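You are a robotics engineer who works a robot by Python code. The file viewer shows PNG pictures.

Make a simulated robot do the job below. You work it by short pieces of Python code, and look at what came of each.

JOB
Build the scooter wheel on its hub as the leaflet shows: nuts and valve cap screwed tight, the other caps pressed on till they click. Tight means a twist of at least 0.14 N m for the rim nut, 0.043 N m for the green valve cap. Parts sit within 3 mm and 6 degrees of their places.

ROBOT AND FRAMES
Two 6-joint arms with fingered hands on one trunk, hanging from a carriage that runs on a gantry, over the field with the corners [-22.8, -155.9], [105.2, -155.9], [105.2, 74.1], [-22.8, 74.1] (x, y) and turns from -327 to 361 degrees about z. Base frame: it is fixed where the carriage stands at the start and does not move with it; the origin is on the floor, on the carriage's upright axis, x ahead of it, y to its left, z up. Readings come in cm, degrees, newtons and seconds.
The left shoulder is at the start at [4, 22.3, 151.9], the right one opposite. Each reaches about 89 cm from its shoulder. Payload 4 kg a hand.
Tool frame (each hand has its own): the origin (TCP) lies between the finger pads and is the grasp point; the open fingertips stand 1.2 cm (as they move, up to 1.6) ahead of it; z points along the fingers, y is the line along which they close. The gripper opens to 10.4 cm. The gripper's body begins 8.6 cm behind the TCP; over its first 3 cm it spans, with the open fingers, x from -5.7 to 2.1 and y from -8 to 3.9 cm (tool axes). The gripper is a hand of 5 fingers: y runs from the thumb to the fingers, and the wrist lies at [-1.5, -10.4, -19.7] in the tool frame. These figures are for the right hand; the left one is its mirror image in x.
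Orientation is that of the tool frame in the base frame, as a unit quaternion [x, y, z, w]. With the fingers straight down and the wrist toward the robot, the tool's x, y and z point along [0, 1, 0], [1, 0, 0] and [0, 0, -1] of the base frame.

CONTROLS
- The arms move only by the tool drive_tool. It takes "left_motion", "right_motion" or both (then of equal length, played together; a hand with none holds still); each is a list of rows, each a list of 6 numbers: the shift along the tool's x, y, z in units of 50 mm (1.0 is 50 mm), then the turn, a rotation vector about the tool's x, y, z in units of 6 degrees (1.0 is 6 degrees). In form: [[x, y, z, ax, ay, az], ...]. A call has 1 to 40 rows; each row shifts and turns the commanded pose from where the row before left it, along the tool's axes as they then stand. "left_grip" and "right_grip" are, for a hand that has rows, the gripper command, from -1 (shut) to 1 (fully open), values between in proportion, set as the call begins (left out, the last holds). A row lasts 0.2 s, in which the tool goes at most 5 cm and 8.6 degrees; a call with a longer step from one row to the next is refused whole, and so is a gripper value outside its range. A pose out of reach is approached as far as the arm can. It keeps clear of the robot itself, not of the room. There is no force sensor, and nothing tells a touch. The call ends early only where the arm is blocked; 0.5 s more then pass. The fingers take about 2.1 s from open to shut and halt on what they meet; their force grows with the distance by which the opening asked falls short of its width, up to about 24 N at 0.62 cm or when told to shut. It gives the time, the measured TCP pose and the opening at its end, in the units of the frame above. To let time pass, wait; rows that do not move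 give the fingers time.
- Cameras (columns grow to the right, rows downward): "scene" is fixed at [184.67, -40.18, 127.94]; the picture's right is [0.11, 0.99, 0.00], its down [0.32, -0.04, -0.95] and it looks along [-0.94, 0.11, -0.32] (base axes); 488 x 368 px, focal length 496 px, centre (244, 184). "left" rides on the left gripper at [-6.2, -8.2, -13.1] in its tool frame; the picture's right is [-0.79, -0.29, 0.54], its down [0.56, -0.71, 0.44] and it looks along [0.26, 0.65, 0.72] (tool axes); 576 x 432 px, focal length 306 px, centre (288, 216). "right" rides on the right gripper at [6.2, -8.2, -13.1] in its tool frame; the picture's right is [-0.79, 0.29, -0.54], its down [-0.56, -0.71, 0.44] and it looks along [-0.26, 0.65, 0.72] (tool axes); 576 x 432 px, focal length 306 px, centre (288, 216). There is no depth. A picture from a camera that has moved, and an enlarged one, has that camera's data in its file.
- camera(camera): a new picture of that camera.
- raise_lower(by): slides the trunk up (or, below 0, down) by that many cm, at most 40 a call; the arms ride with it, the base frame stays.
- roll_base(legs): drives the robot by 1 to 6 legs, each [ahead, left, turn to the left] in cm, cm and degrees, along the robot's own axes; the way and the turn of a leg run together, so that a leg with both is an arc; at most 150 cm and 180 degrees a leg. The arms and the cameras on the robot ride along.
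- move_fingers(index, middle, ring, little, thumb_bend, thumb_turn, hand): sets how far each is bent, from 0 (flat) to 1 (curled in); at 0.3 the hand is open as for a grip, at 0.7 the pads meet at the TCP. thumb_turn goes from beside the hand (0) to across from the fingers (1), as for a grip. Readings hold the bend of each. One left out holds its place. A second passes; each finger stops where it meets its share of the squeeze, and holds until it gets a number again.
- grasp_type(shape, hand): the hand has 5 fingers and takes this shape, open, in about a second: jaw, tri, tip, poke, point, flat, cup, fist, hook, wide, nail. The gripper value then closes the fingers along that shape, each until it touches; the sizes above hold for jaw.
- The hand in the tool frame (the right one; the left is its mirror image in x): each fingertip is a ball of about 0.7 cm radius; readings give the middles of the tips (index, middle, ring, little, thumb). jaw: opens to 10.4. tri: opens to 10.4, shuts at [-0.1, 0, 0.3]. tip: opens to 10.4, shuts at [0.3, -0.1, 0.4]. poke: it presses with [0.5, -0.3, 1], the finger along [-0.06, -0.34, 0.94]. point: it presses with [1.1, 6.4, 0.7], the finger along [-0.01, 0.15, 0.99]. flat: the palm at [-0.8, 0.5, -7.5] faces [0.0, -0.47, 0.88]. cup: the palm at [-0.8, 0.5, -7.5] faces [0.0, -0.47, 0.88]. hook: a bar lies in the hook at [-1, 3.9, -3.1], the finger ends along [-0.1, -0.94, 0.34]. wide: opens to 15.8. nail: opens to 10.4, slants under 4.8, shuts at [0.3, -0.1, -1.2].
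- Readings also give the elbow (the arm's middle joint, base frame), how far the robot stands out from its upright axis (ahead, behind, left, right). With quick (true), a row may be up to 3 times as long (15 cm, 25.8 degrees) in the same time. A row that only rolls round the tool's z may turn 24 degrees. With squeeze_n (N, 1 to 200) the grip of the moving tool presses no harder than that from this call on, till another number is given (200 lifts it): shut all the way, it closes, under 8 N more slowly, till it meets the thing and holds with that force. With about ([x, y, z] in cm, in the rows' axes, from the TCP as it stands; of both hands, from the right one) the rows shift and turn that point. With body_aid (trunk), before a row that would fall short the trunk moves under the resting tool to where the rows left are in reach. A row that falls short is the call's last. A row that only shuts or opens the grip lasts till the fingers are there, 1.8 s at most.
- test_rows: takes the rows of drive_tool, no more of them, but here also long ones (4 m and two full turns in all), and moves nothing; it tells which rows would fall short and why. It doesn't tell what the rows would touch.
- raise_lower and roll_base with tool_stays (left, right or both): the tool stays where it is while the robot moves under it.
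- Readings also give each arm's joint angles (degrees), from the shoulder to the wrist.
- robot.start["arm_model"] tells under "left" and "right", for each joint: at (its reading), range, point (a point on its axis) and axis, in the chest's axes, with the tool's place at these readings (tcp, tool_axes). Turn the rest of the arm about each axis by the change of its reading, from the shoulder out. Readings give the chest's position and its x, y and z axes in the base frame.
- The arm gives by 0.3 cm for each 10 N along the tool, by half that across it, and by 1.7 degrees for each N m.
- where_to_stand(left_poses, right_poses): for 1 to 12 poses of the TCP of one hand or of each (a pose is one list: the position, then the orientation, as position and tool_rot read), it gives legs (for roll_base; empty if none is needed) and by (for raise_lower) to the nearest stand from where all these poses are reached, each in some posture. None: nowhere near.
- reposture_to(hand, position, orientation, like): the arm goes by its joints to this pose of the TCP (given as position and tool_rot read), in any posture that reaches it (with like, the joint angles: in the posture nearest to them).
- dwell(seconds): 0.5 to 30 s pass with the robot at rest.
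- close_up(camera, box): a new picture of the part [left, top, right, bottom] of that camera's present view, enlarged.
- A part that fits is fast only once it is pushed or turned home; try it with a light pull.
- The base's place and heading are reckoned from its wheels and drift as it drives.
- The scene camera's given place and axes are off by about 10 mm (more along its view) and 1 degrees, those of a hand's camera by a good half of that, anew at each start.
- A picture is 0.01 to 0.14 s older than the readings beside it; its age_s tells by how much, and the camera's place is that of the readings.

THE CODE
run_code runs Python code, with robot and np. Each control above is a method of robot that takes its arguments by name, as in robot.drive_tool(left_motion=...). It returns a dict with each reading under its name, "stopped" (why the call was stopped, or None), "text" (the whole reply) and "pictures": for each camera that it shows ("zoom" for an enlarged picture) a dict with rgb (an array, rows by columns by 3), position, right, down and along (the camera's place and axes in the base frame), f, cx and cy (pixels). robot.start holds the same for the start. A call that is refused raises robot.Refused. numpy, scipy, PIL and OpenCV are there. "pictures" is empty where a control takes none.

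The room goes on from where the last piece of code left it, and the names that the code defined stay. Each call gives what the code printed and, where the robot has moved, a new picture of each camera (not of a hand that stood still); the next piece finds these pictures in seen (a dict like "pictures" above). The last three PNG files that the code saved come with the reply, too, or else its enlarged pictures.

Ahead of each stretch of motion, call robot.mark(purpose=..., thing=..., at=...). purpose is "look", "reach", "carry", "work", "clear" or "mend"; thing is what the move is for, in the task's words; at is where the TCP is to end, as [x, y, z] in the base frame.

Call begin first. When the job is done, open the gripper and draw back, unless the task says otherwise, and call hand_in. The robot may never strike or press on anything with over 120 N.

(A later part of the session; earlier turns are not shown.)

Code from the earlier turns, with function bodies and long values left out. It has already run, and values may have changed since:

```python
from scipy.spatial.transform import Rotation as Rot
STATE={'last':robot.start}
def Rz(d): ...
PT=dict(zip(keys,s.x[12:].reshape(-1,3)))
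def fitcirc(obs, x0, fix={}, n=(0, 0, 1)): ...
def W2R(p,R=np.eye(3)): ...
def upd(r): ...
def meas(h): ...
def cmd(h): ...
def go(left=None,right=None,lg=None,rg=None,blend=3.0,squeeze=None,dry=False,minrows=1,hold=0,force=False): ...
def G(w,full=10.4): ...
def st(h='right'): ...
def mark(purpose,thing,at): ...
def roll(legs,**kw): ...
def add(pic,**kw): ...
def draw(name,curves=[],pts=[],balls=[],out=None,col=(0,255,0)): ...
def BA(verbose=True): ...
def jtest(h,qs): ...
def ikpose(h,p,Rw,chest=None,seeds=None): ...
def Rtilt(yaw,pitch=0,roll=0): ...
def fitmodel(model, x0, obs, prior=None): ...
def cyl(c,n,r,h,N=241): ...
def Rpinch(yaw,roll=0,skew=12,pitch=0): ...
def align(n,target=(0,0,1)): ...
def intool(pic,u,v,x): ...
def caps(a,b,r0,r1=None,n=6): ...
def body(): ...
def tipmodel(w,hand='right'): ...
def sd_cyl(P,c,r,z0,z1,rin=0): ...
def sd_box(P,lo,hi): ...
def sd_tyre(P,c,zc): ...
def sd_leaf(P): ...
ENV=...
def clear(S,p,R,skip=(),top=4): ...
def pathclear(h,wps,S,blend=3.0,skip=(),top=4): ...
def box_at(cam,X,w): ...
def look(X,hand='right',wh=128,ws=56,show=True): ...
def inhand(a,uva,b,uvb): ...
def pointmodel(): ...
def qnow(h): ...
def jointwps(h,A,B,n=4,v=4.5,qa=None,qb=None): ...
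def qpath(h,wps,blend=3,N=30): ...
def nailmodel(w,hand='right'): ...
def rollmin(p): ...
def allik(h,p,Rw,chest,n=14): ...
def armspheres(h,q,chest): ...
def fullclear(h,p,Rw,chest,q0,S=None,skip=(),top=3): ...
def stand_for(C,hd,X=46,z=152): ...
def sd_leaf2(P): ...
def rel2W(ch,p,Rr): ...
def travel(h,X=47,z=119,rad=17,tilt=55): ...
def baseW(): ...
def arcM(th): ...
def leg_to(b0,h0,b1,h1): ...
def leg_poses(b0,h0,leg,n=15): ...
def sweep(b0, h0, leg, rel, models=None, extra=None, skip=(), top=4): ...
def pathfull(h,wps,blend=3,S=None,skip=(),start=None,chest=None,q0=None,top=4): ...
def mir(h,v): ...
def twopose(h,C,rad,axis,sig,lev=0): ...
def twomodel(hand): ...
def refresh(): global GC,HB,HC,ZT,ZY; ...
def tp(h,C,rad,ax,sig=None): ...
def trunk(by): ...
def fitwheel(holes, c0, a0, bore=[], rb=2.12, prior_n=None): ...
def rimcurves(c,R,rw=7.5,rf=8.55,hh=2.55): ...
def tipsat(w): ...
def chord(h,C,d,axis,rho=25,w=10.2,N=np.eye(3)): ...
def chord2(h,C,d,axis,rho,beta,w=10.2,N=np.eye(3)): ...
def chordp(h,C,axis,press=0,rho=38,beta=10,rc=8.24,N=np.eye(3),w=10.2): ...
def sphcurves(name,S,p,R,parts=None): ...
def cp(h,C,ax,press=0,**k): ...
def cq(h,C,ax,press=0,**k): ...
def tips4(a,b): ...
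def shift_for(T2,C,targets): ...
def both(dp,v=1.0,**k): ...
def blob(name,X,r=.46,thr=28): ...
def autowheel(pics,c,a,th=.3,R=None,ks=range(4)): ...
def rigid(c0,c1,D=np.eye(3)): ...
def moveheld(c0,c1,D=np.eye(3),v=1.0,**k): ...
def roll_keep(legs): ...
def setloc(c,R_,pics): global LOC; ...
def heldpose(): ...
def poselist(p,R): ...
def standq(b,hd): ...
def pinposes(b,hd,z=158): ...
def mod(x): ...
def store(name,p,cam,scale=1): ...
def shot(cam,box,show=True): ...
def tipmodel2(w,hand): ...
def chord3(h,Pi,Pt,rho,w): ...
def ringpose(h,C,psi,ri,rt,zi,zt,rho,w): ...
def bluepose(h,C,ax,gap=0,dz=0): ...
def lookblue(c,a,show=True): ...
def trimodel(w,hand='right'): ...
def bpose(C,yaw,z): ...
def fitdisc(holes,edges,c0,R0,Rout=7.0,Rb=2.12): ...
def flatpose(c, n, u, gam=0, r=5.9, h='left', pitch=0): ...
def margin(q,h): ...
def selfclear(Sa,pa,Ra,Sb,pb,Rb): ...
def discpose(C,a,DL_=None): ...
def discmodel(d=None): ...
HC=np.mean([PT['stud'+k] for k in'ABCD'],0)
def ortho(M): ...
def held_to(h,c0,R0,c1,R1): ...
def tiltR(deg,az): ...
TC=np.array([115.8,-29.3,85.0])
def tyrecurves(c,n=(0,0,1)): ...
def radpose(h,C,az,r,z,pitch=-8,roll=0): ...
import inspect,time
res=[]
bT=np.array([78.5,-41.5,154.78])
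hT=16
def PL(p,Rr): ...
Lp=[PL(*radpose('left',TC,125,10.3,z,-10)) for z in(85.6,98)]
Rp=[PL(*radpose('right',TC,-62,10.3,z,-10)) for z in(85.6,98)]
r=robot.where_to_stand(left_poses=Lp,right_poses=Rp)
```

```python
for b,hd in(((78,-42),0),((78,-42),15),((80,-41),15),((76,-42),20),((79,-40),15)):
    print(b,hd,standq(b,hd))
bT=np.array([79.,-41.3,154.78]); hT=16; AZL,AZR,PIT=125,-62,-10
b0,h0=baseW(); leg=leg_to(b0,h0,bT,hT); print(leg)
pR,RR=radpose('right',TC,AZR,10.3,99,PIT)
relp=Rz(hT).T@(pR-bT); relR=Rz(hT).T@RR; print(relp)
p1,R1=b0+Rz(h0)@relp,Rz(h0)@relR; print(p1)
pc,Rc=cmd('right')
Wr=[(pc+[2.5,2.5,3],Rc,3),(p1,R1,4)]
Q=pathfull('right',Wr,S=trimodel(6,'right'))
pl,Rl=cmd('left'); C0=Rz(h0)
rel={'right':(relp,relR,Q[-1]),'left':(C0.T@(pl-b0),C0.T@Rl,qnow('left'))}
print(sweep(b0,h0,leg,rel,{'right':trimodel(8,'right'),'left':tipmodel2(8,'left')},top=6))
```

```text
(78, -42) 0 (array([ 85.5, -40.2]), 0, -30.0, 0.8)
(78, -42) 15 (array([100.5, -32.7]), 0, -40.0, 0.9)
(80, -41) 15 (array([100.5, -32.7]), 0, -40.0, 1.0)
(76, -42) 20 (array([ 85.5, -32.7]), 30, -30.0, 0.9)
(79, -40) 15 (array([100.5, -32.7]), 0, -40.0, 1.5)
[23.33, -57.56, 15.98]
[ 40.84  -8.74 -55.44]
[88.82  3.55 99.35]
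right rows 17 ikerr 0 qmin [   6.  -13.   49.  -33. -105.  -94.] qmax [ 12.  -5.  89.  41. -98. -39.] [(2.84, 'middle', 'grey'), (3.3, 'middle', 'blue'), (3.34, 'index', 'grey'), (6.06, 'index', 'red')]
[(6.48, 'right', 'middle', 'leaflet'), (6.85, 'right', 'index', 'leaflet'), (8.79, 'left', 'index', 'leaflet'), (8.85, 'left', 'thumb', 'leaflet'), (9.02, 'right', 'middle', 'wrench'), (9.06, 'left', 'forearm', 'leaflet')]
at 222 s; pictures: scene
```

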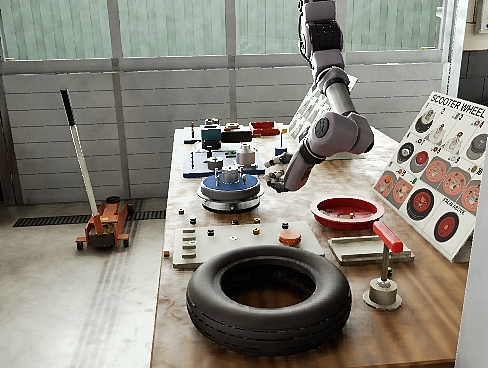

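```python
bT=np.array([79.5,-40.8,154.78]); hT=16
leg=leg_to(b0,h0,bT,hT); print(leg)
pR,RR=radpose('right',TC,AZR,10.3,99,PIT)
relp=Rz(hT).T@(pR-bT); relR=Rz(hT).T@RR
p1,R1=b0+Rz(h0)@relp,Rz(h0)@relR; print(p1)
def slerpR(Ra,Rb,t): return Ra@Rot.from_rotvec(Rot.from_matrix(Ra.T@Rb).as_rotvec()*t).as_matrix()
for ym in(-13,-16):
    Wr=[(np.array([79,ym,97.]),slerpR(Rc,R1,.55),4),(p1,R1,4)]
    Q=pathfull('right',Wr,S=trimodel(6,'right'),blend=6)
go(right=Wr,blend=6,dry=True)
```

```text
[23.89, -57.14, 15.98]
[88.2   3.21 99.35]
right rows 16 ikerr 0 qmin [   1.   -7.   50.  -31. -106.  -94.] qmax [ 10.  -5.  94.  41. -97. -40.] [(2.71, 'middle', 'grey'), (3.18, 'middle', 'blue'), (3.2, 'index', 'grey'), (5.47, 'index', 'red')]
right rows 16 ikerr 0 qmin [   1.   -6.   50.  -31. -107.  -94.] qmax [ 10.  -2.  94.  41. -97. -40.] [(2.66, 'middle', 'grey'), (3.13, 'middle', 'blue'), (3.15, 'index', 'grey'), (5.88, 'middle', 'red')]
right 16 {'err': 0, 'jump': np.float64(7.6), 'margin': array([ 67.,  17.,  50., 123.,   8.,  78.]), 'q': array([  10.,   -6.,   85.,   41., -102.,  -94.])}
at 222 s; pictures: scene
```

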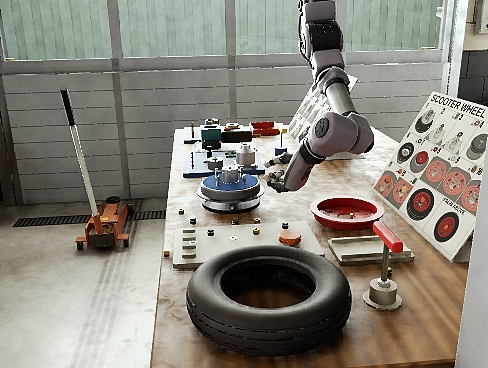

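```python
Wr=[(np.array([79,-13.5,97.]),slerpR(Rc,R1,.55),4),(p1,R1,4)]
mark('reach','tyre',radpose('right',TC,AZR,10.3,85.6,PIT)[0])
go(right=Wr,blend=6,rg=G(8.0),squeeze=200)
r=roll([leg]); print(baseW()); st()
```

```text
base [79.61, -42.04, 15.9] chest [79.92, -41.99, 154.9]
(array([ 79.77, -41.91, 154.9 ]), np.float64(15.81952726731695))
right t 229.1 pos [120.7  -39.47  99.56] err [0. 0. 0.] roterr [0. 0. 0.] w 7.69 bend [0.39, 0.39, 0.95, 0.96, 0.41, 0.99] 
  tips [[0.99, 4.73, 0.36], [-1.05, 4.68, 0.34], [-2.64, -0.73, -5.62], [-4.19, -0.98, -6.17], [0.01, -4.86, 0.32]] q [9.7, -6.6, 0.0, 85.9, 40.6, -102.2, -93.9]
at 229 s; pictures: scene, right, left
```

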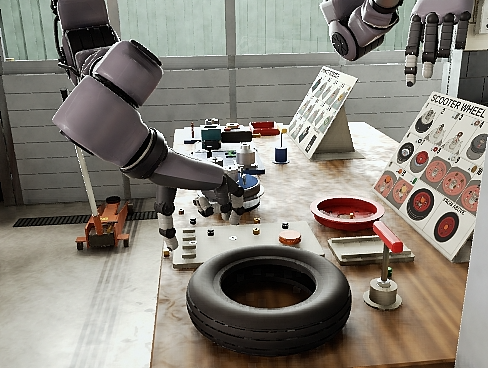

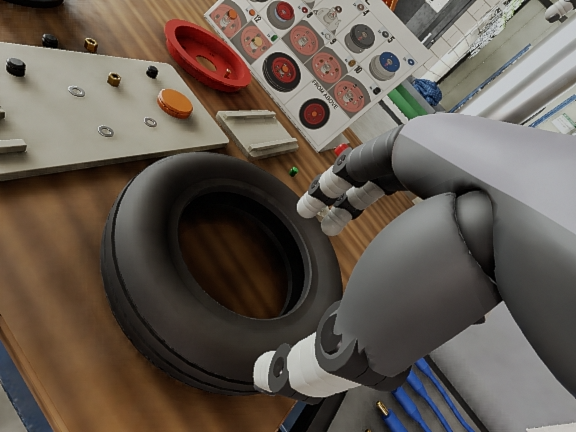

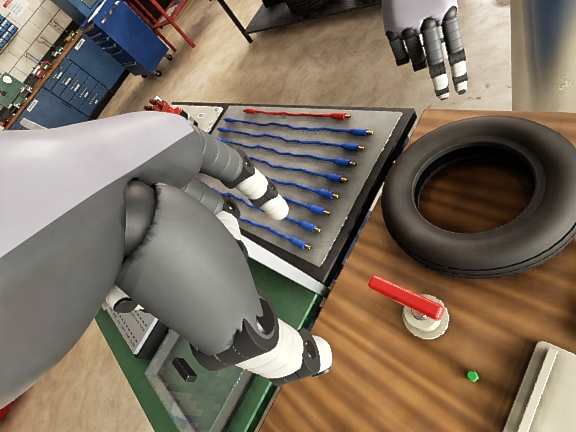

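```python
print({k:np.round(v,2).tolist() for k,v in PT.items()})
a=shot('right',[0,0,320,240]); b=shot('right',[60,130,400,400]); c=shot('left',[320,100,576,400])
draw(a,pts=[PT[k] for k in PT]); draw(b,tyrecurves(TC)); draw(c,tyrecurves(TC),pts=[PT[k] for k in PT]); print(a,b,c)
```

```text
{'hubtop': [65.8, -31.3, 91.6], 'studA': [69.02, -28.05, 90.58], 'studB': [62.51, -28.07, 90.56], 'studC': [62.51, -34.57, 90.57], 'studD': [69.03, -34.57, 90.57], 'nut1': [71.05, -44.03, 83.13], 'nut2': [79.88, -26.38, 83.12], 'nut3': [87.66, -27.61, 84.13], 'nut4': [93.3, -47.02, 83.8], 'cap1': [72.7, -21.75, 83.26], 'cap2': [80.57, -31.48, 83.26], 'cap3': [77.52, -41.12, 83.26], 'cap4': [86.85, -37.37, 84.22], 'spacer': [90.43, -32.31, 85.58], 'orange': [65.96, -21.58, 83.77], 'bolt1': [65.81, -37.72, 83.37], 'washer1': [63.47, -34.21, 83.06], 'washer2': [90.51, -41.33, 83.12], 'valve': [85.31, -5.65, 85.38], 'green': [107.28, -5.56, 83.34], 'bluec': [97.62, -6.37, 84.99], 'redc': [79.54, -5.61, 83.4], 'washer3': [94.56, -26.5, 83.13], 'washer4': [95.57, -32.72, 83.13], 'rib1': [85.09, -40.75, 83.75], 'rib2': [89.12, -40.77, 83.76], 'rib3': [93.12, -40.76, 83.74], 'rib4': [97.11, -40.76, 83.74], 'rib2b': [89.13, -43.5, 83.74], 'rib3b': [93.11, -43.52, 83.72], 'rib4b': [97.12, -43.51, 83.74], 'wstand': [115.3, -9.81, 84.95], 'bolt2': [65.72, -24.93, 83.37], 'bolt3': [59.36, -31.32, 83.4], 'gA': [53.29, -8.02, 84.57], 'gB': [55.37, -1.84, 84.57], 'gC': [61.56, -3.94, 84.56], 'gD': [59.48, -10.12, 84.57], 'w1t': [89.43, -32.8, 83.13], 'cap1t': [85.47, -20.82, 84.27], 'oranget': [91.83, -21.03, 84.27], 'rA': [83.26, -2.13, 82.3], 'rB': [76.8, -1.43, 82.3], 'rC': [76.1, -7.88, 82.3], 'rD': [82.57, -8.59, 82.3], 'bA': [101.04, -2.55, 83.98], 'bB': [94.51, -2.55, 83.98], 'bC': [94.53,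 -9.07, 83.98], 'bD': [101.04, -9.07, 83.98], 'g20': [62.24, -3.88, 84.61], 'g21': [55.92, -2.23, 84.61], 'g22': [54.27, -8.55, 84.62], 'g23': [60.59, -10.2, 84.62], 'c0': [99.4, -2.54, 83.98], 'c1': [93.01, -3.87, 83.99], 'c2': [94.33, -10.3, 83.98], 'c3': [100.72, -8.98, 83.99], 'e1': [62.31, -28.0, 95.09], 'e2': [62.31, -34.51, 94.63], 'e3': [68.82, -34.53, 94.9]}
Rx49 Rx50 Lx51
at 229 s; pictures: Rx49.png, Rx50.png, Lx51.png
```

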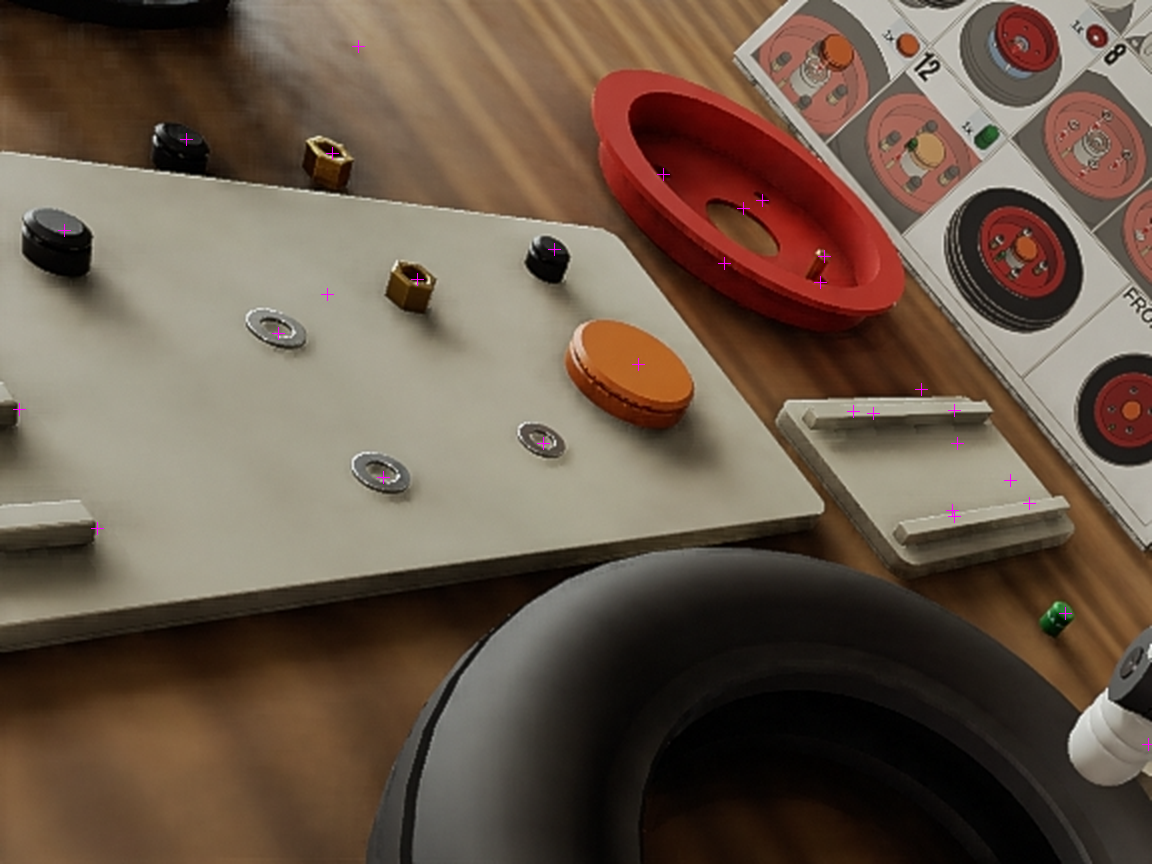

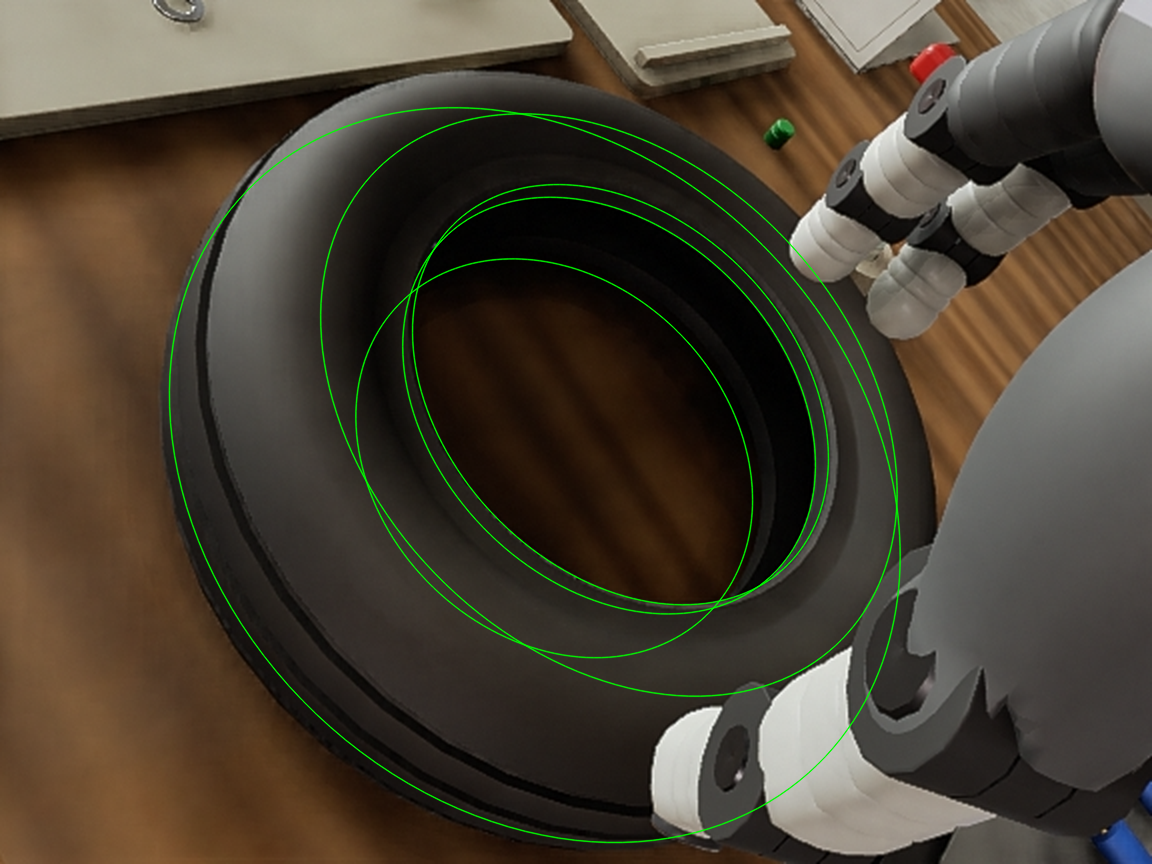

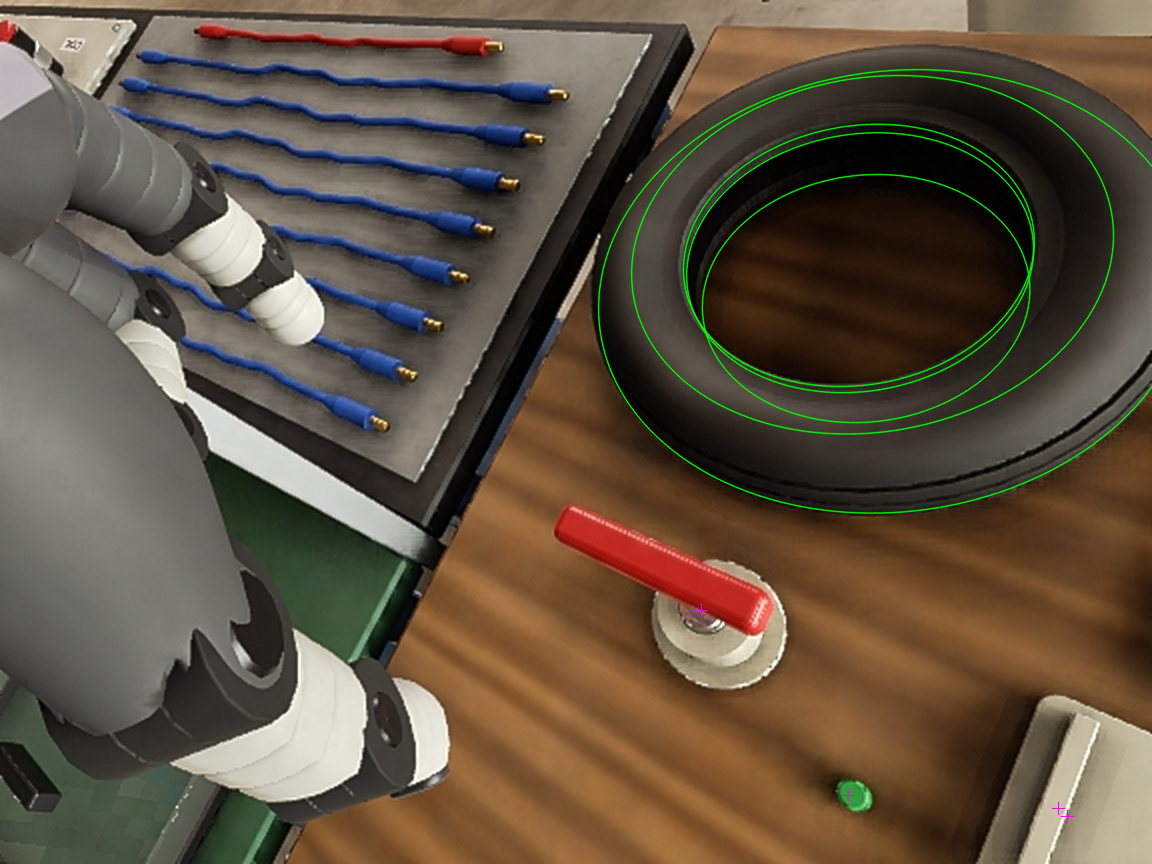

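```python
add('Rx49',cap4=(58,225),cap2=(180,138),nut2=(329,150),nut3=(412,274),cap1t=(548,249),w1t=(276,328),washer4=(381,471),washer3=(541,439),oranget=(632,364),green=(1061,611),valve=(822,256))
add('Lx51',green=(854,795))
t=time.time(); BA(); print(time.time()-t)
print(fitcirc([('Rx50',[(412,330),(440,245),(500,205),(560,198),(700,243),(790,340),(820,450),(800,545),(740,595),(660,604),(560,562),(470,470)]),('Lx51',[(688,270),(720,200),(800,147),(880,132),(980,160),(1033,240),(1010,320),(930,372),(840,386),(740,360)])],[115.8,-29.3,86.6,7.65]))
WL=shot('left',[440,260,528,350]); WS=shot('scene',[350,210,420,320])
draw('Rx50',tyrecurves(TC))
```

```text
tip b2 [-0.05, -2.72, 0.27] [ 0.12 -0.1 ]
rms 0.5545032526707067
scene [ 0.04  0.32 -0.65 -0.22 -0.49  0.9 ] +- [0.28 0.11 0.19 0.05 0.11 0.06]
right [-0.7   0.2   0.3   0.   -0.04  0.03] +- [0.03 0.03 0.04 0.06 0.06 0.06]
left [ 0.08  0.52 -0.23  0.3   0.52  0.14] +- [0.06 0.05 0.05 0.08 0.09 0.09]
stand 10 [ 0.05  0.12  0.   -0.06] +- [0.16 0.14 0.02 0.16]
stand 11 [ 0.23  0.08  0.   -0.01] +- [0.16 0.16 0.02 0.17]
('right', 194.0) [ 0.01 -0.    0.01 -0.   -0.02  0.01]
('right', 216.9) [-0.01  0.    0.    0.01  0.02 -0.  ]
('left', 229.1) [-0.01  0.02 -0.    0.04  0.02  0.  ]
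('right', 229.1) [ 0.01 -0.02  0.01  0.06  0.04 -0.01]
7.9128501415252686
(array([115.98, -29.1 ,  86.98,   7.55]), 3.78)
at 229 s; pictures: Lx52.png, Sx53.png, Rx50.png
```

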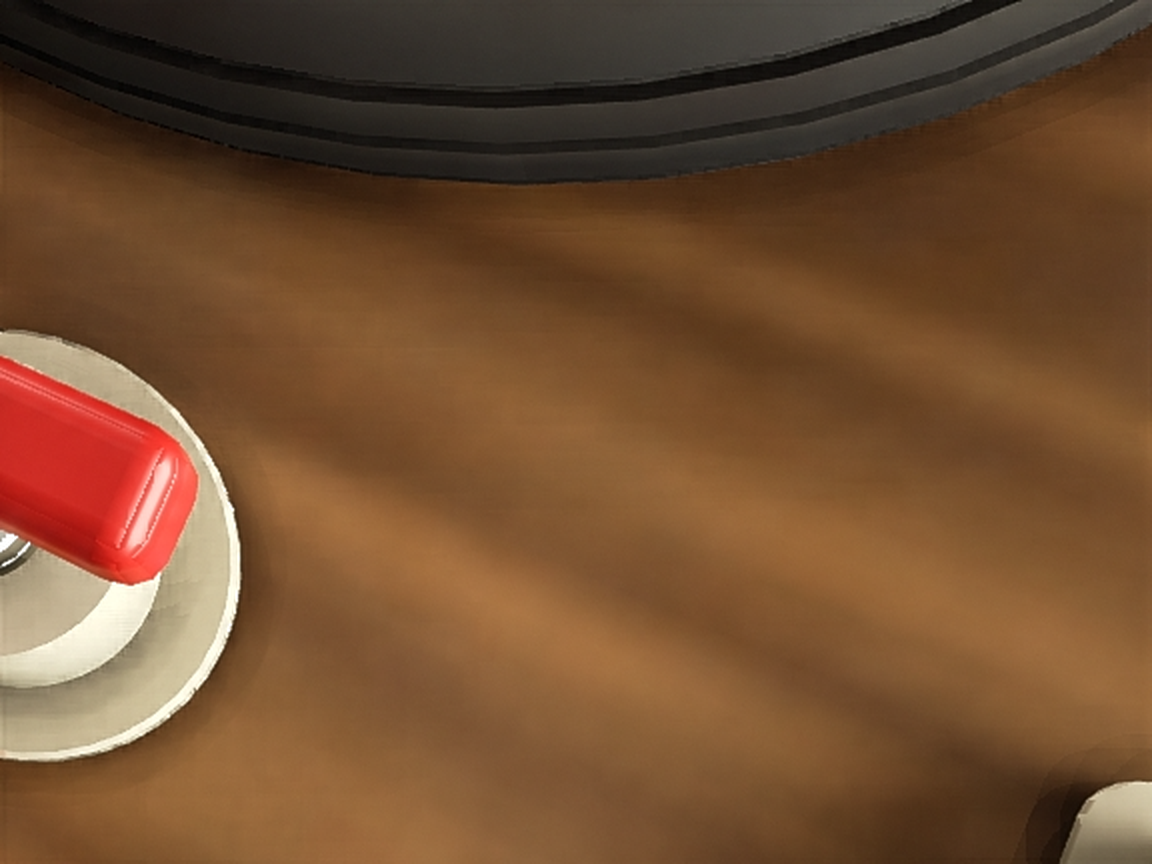

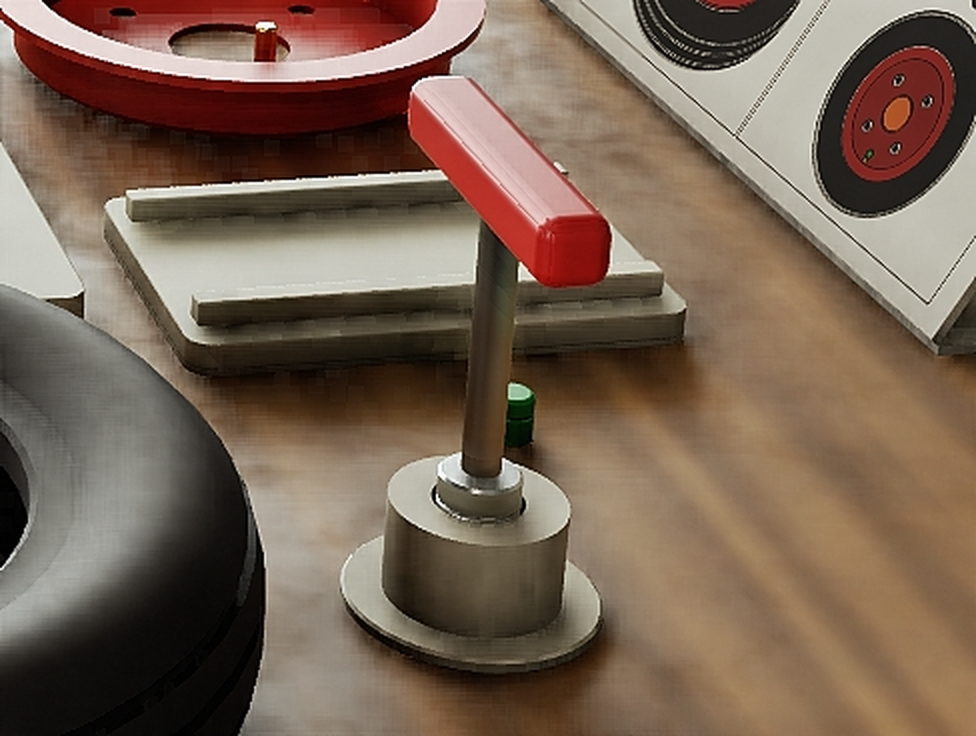

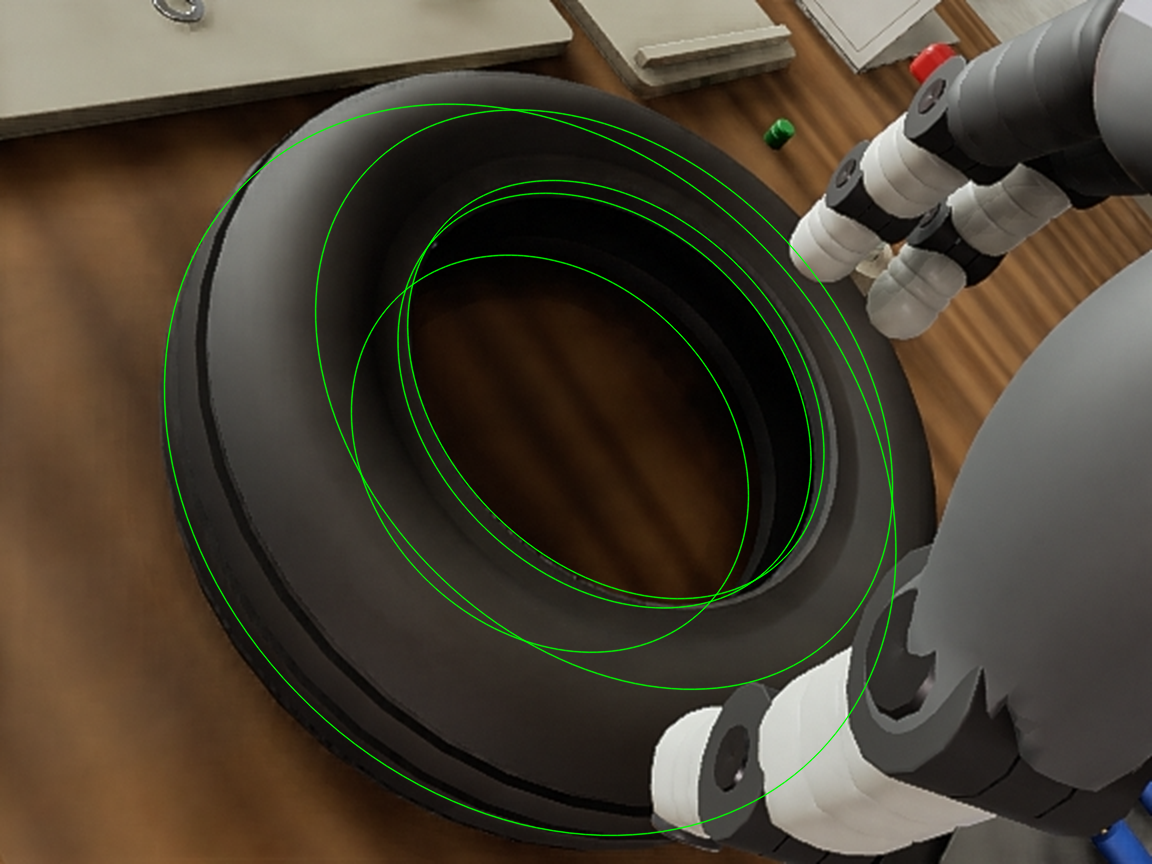

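```python
WL=shot('left',[360,262,464,340])
TC=np.array([116.05,-29.2,85.0]); print(ENV['tyre'](np.array([[116.05,-29.2,85.]])))
ENV['tyre']=lambda P:np.hypot(np.hypot(P[:,0]-TC[0],P[:,1]-TC[1])-10.3,P[:,2]-TC[2])-3.0
GP={h:radpose(h,TC,az,10.35,85.7,PIT) for h,az in(('left',AZL),('right',AZR))}
up=np.array([0,0,1.])
Wl=[(GP['left'][0]+up*14,GP['left'][1],4),(GP['left'][0]+up*4,GP['left'][1],3),(*GP['left'],1.5)]
Wr=[(GP['right'][0]+up*8,GP['right'][1],3),(GP['right'][0]+up*4,GP['right'][1],3),(*GP['right'],1.5)]
pathfull('left',Wl,[5,2,2],trimodel(8,'left'),top=7); pathfull('right',Wr,[5,2,2],trimodel(8,'right'),top=5)
print(selfclear(trimodel(8,'left'),*GP['left'],trimodel(8,'right'),*GP['right']))
go(left=Wl,right=Wr,blend=[5,2,2],dry=True)
```

```text
[7.38]
left rows 14 ikerr 0 qmin [-11.  -2.  77.  42. -93. -90.] qmax [  1.  25. 129.  49. -64. -25.] [(0.92, 'curl', 'tyre'), (0.92, 'index', 'tyre'), (0.92, 'middle', 'tyre'), (0.95, 'thumb', 'tyre'), (5.37, 'thumb', 'wrench'), (7.19, 'curl', 'wrench'), (11.32, 'curl', 'cabinet')]
right rows 7 ikerr 0 qmin [  10.   -7.   39.   39. -102. -115.] qmax [ 24.  -6.  86.  43. -77. -94.] [(0.92, 'curl', 'tyre'), (0.92, 'index', 'tyre'), (0.92, 'middle', 'tyre'), (0.95, 'thumb', 'tyre')]
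9.863921509584182
left 14 {'err': 0, 'jump': np.float64(7.5), 'margin': array([ 55.,  21.,  15., 115.,  22.,  82.]), 'q': array([ -4.,  -1.,  77.,  49., -64., -90.])}
right 14 {'err': 0, 'jump': np.float64(4.5), 'margin': array([ 76.,  16.,  37., 121.,  13.,  57.]), 'q': array([  24.,   -6.,   39.,   43.,  -77., -115.])}
at 229 s; pictures: scene, Lx54.png
```

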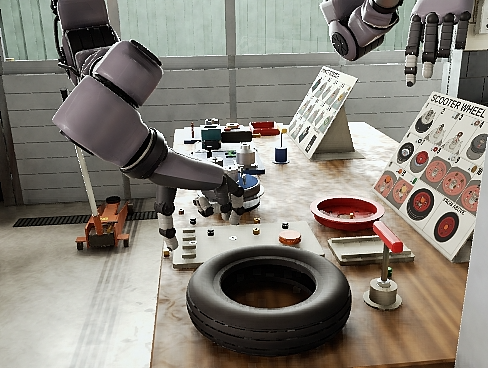

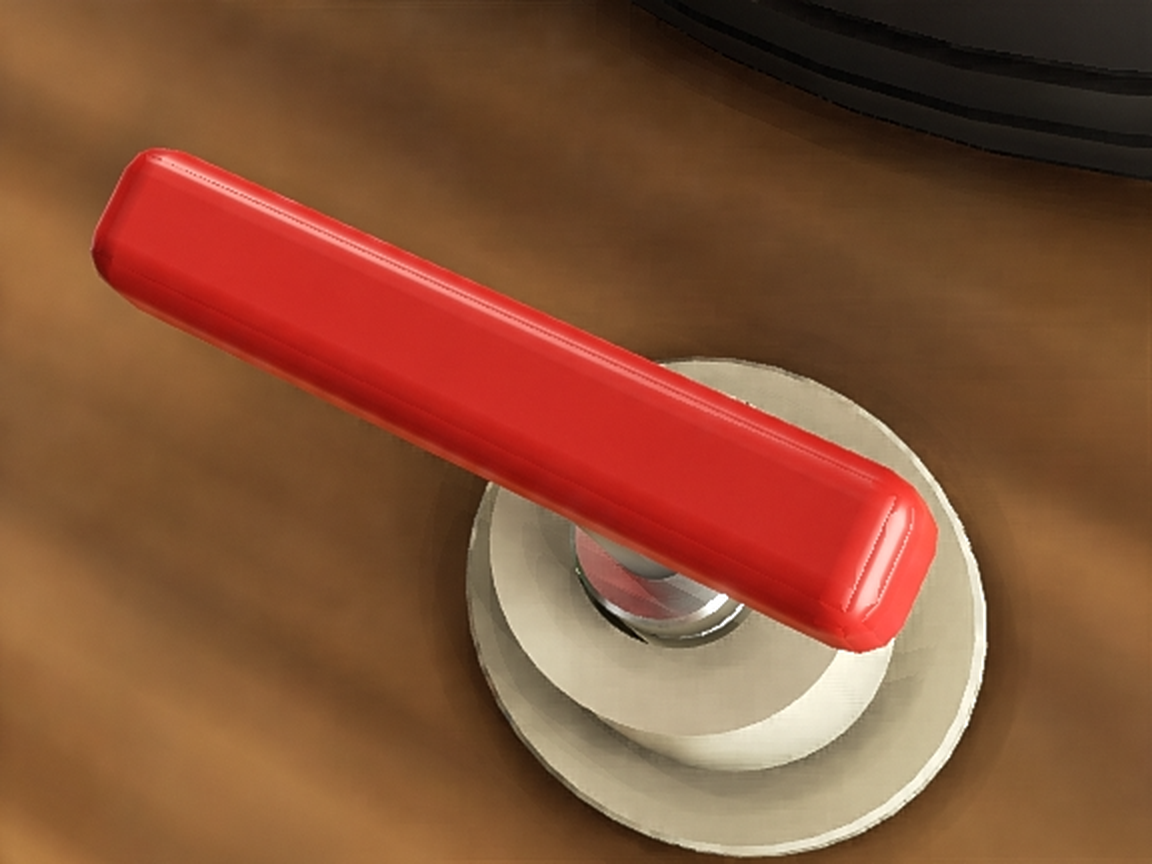

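```python
mark('reach','tyre',GP['left'][0])
upd(robot.grasp_type(shape='tri',hand='left'))
go(left=Wl,right=Wr,blend=[5,2,2],lg=G(8.0),rg=G(8.0),squeeze=200)
st('left'); st('right')
print(shot('scene',[170,200,370,350]))
```

```text
left t 233.3 pos [110.02 -20.65  86.04] err [-0.06  0.03 -0.  ] roterr [ 0.15 -0.05 -0.06] w 8.0 bend [0.39, 0.39, 0.95, 0.96, 0.4, 0.99] 
  tips [[-1.05, 4.74, 0.37], [0.99, 4.62, 0.34], [2.58, -0.64, -5.54], [4.15, -1.04, -6.09], [0.03, -4.8, 0.3]] q [-4.5, -0.8, 0.0, 77.4, 49.0, -64.4, -90.0]
right t 233.3 pos [120.99 -38.27  85.94] err [ 0.05  0.12 -0.1 ] roterr [-0.01 -0.24 -0.16] w 7.69 bend [0.39, 0.39, 0.95, 0.96, 0.41, 0.99] 
  tips [[0.99, 4.73, 0.36], [-1.05, 4.68, 0.34], [-2.64, -0.73, -5.62], [-4.19, -0.98, -6.17], [0.01, -4.86, 0.32]] q [23.4, -5.5, 0.0, 39.0, 42.6, -76.5, -115.2]
Sx55
at 233 s; pictures: scene, right, left, Sx55.png
```

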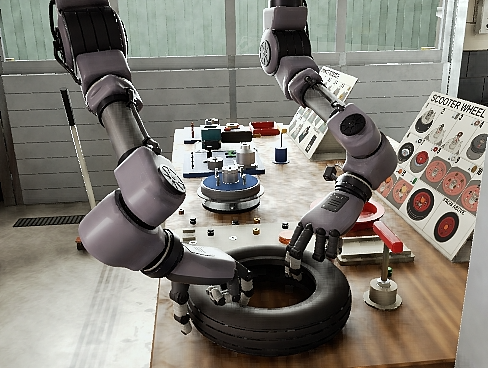

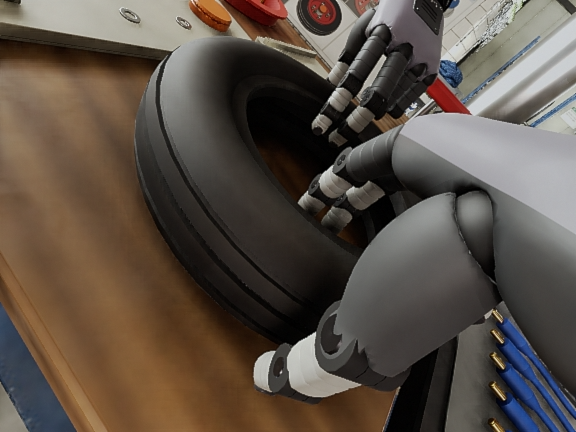

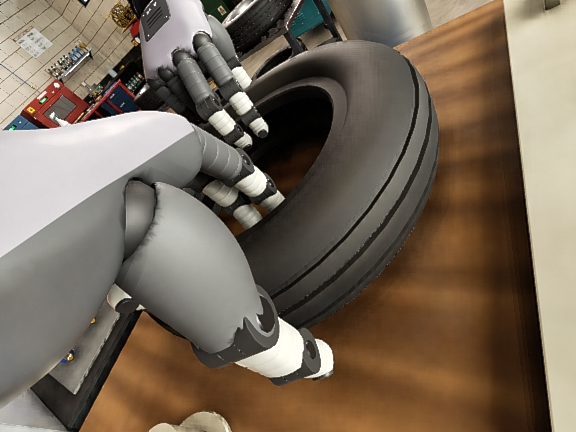

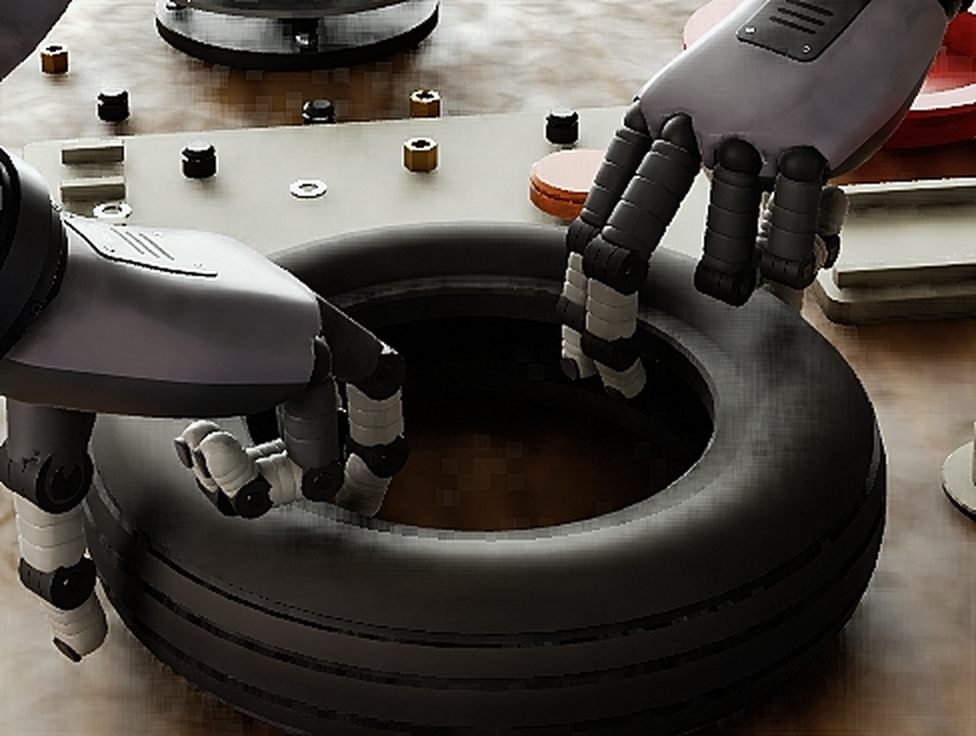

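```python
r=upd(robot.drive_tool(left_motion=[[0]*6],right_motion=[[0]*6],left_grip=-1,right_grip=-1,squeeze_n=200))
st('left'); st('right')
for h in('left','right'):
    p,Rr=meas(h); T=np.array(r[h+'_fingertips'] if h+'_fingertips' in r else [v for k,v in r.items() if k.startswith(h) and 'tip' in k][0]); W=p+T@Rr.T-TC
    print(h,np.c_[np.hypot(W[:,0],W[:,1]),W[:,2]].round(2).tolist())
print(shot('scene',[170,200,370,350]))
```

```text
left t 235.7 pos [110.24 -20.65  86.06] err [0.16 0.03 0.02] roterr [ 0.53  0.3  -0.21] w 4.48 bend [0.51, 0.51, 1.0, 1.0, 0.57, 1.0] 
  tips [[-0.76, 3.2, 0.5], [1.06, 3.19, 0.36], [2.7, -0.69, -6.27], [4.18, -0.87, -6.73], [-0.02, -3.09, 0.26]] q [-4.4, -1.2, 0.0, 77.4, 47.9, -64.5, -89.6]
right t 235.7 pos [121.   -38.3   85.89] err [ 0.06  0.09 -0.15] roterr [-0.67 -0.41 -0.03] w 4.11 bend [0.54, 0.55, 1.0, 1.0, 0.57, 1.0] 
  tips [[0.84, 2.81, 0.39], [-0.95, 2.64, 0.43], [-2.64, -0.71, -6.28], [-4.21, -0.9, -6.77], [-0.01, -3.24, 0.28]] q [23.3, -5.8, 0.0, 39.3, 41.6, -76.3, -114.6]
left [[7.13, 1.09], [7.23, 1.23], [12.37, 7.14], [13.02, 7.56], [13.35, 0.3]]
right [[7.56, 0.95], [7.76, 0.89], [12.37, 6.98], [13.06, 7.43], [13.51, 0.1]]
Sx56
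at 236 s; pictures: scene, right, left, Sx56.png
```

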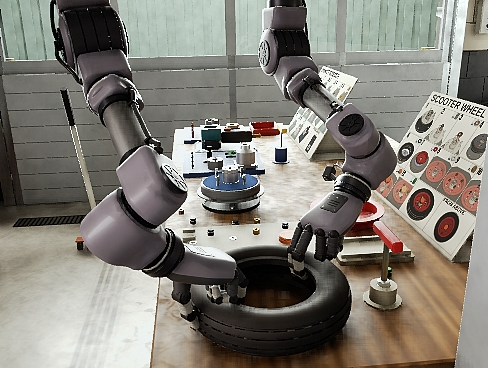

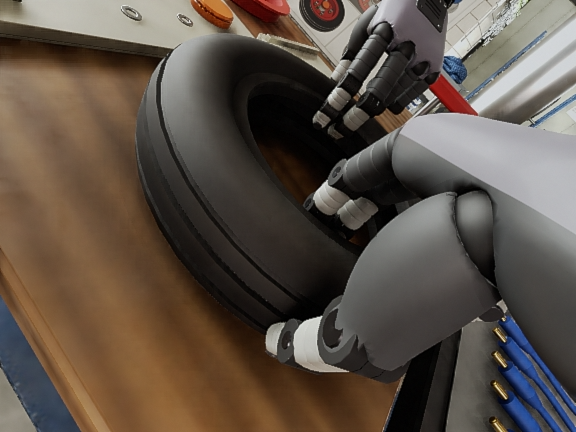

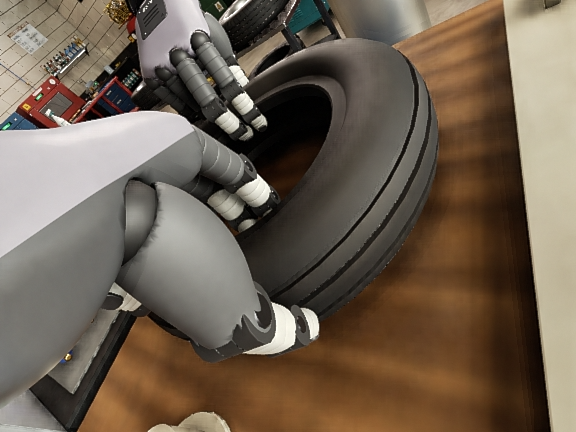

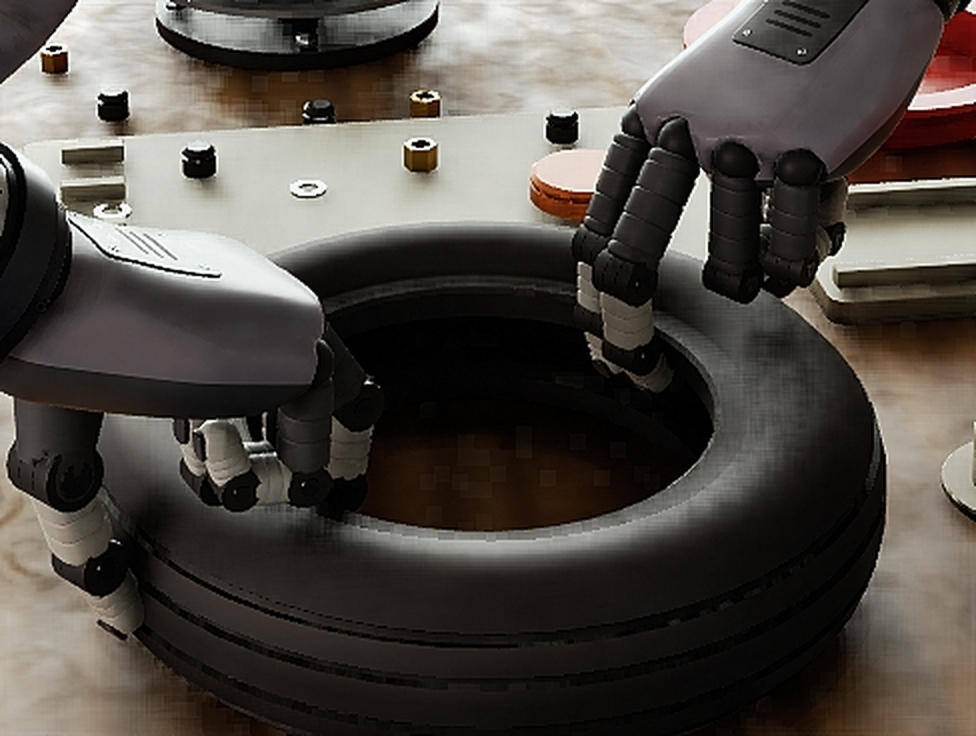

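```python
def tipsrz(C):
    r=STATE['last']
    for h in('left','right'):
        p,Rr=meas(h); T=np.array([v for k,v in r.items() if k.startswith(h) and 'tip' in k][0]); W=p+T@Rr.T-C
        print(h,'w',r[h+'_opening'] if h+'_opening' in r else '',np.c_[np.hypot(W[:,0],W[:,1]),W[:,2]][[0,1,4]].round(2).tolist(),'err',(p-cmd(h)[0]).round(2))
mark('carry','tyre',radpose('right',HC,-93,10.35,88.7,PIT)[0])
both([0,0,2.5],1.0)
tipsrz(TC+[0,0,2.5])
a=shot('scene',[170,200,370,350],False); b=shot('right',[100,20,400,360],False); c=shot('left',[190,20,490,360],False)
for n in(a,b,c): draw(n,tyrecurves(TC+[0,0,2.5]))
```

```text
left w  [[7.31, 1.15], [7.39, 1.29], [13.52, 0.36]] err [-0.01  0.12  0.08]
right w  [[7.57, 1.05], [7.8, 0.97], [13.58, 0.05]] err [ 0.08  0.04 -0.11]
at 238 s; pictures: scene, right, left, Sx57.png, Rx58.png, Lx59.png
```

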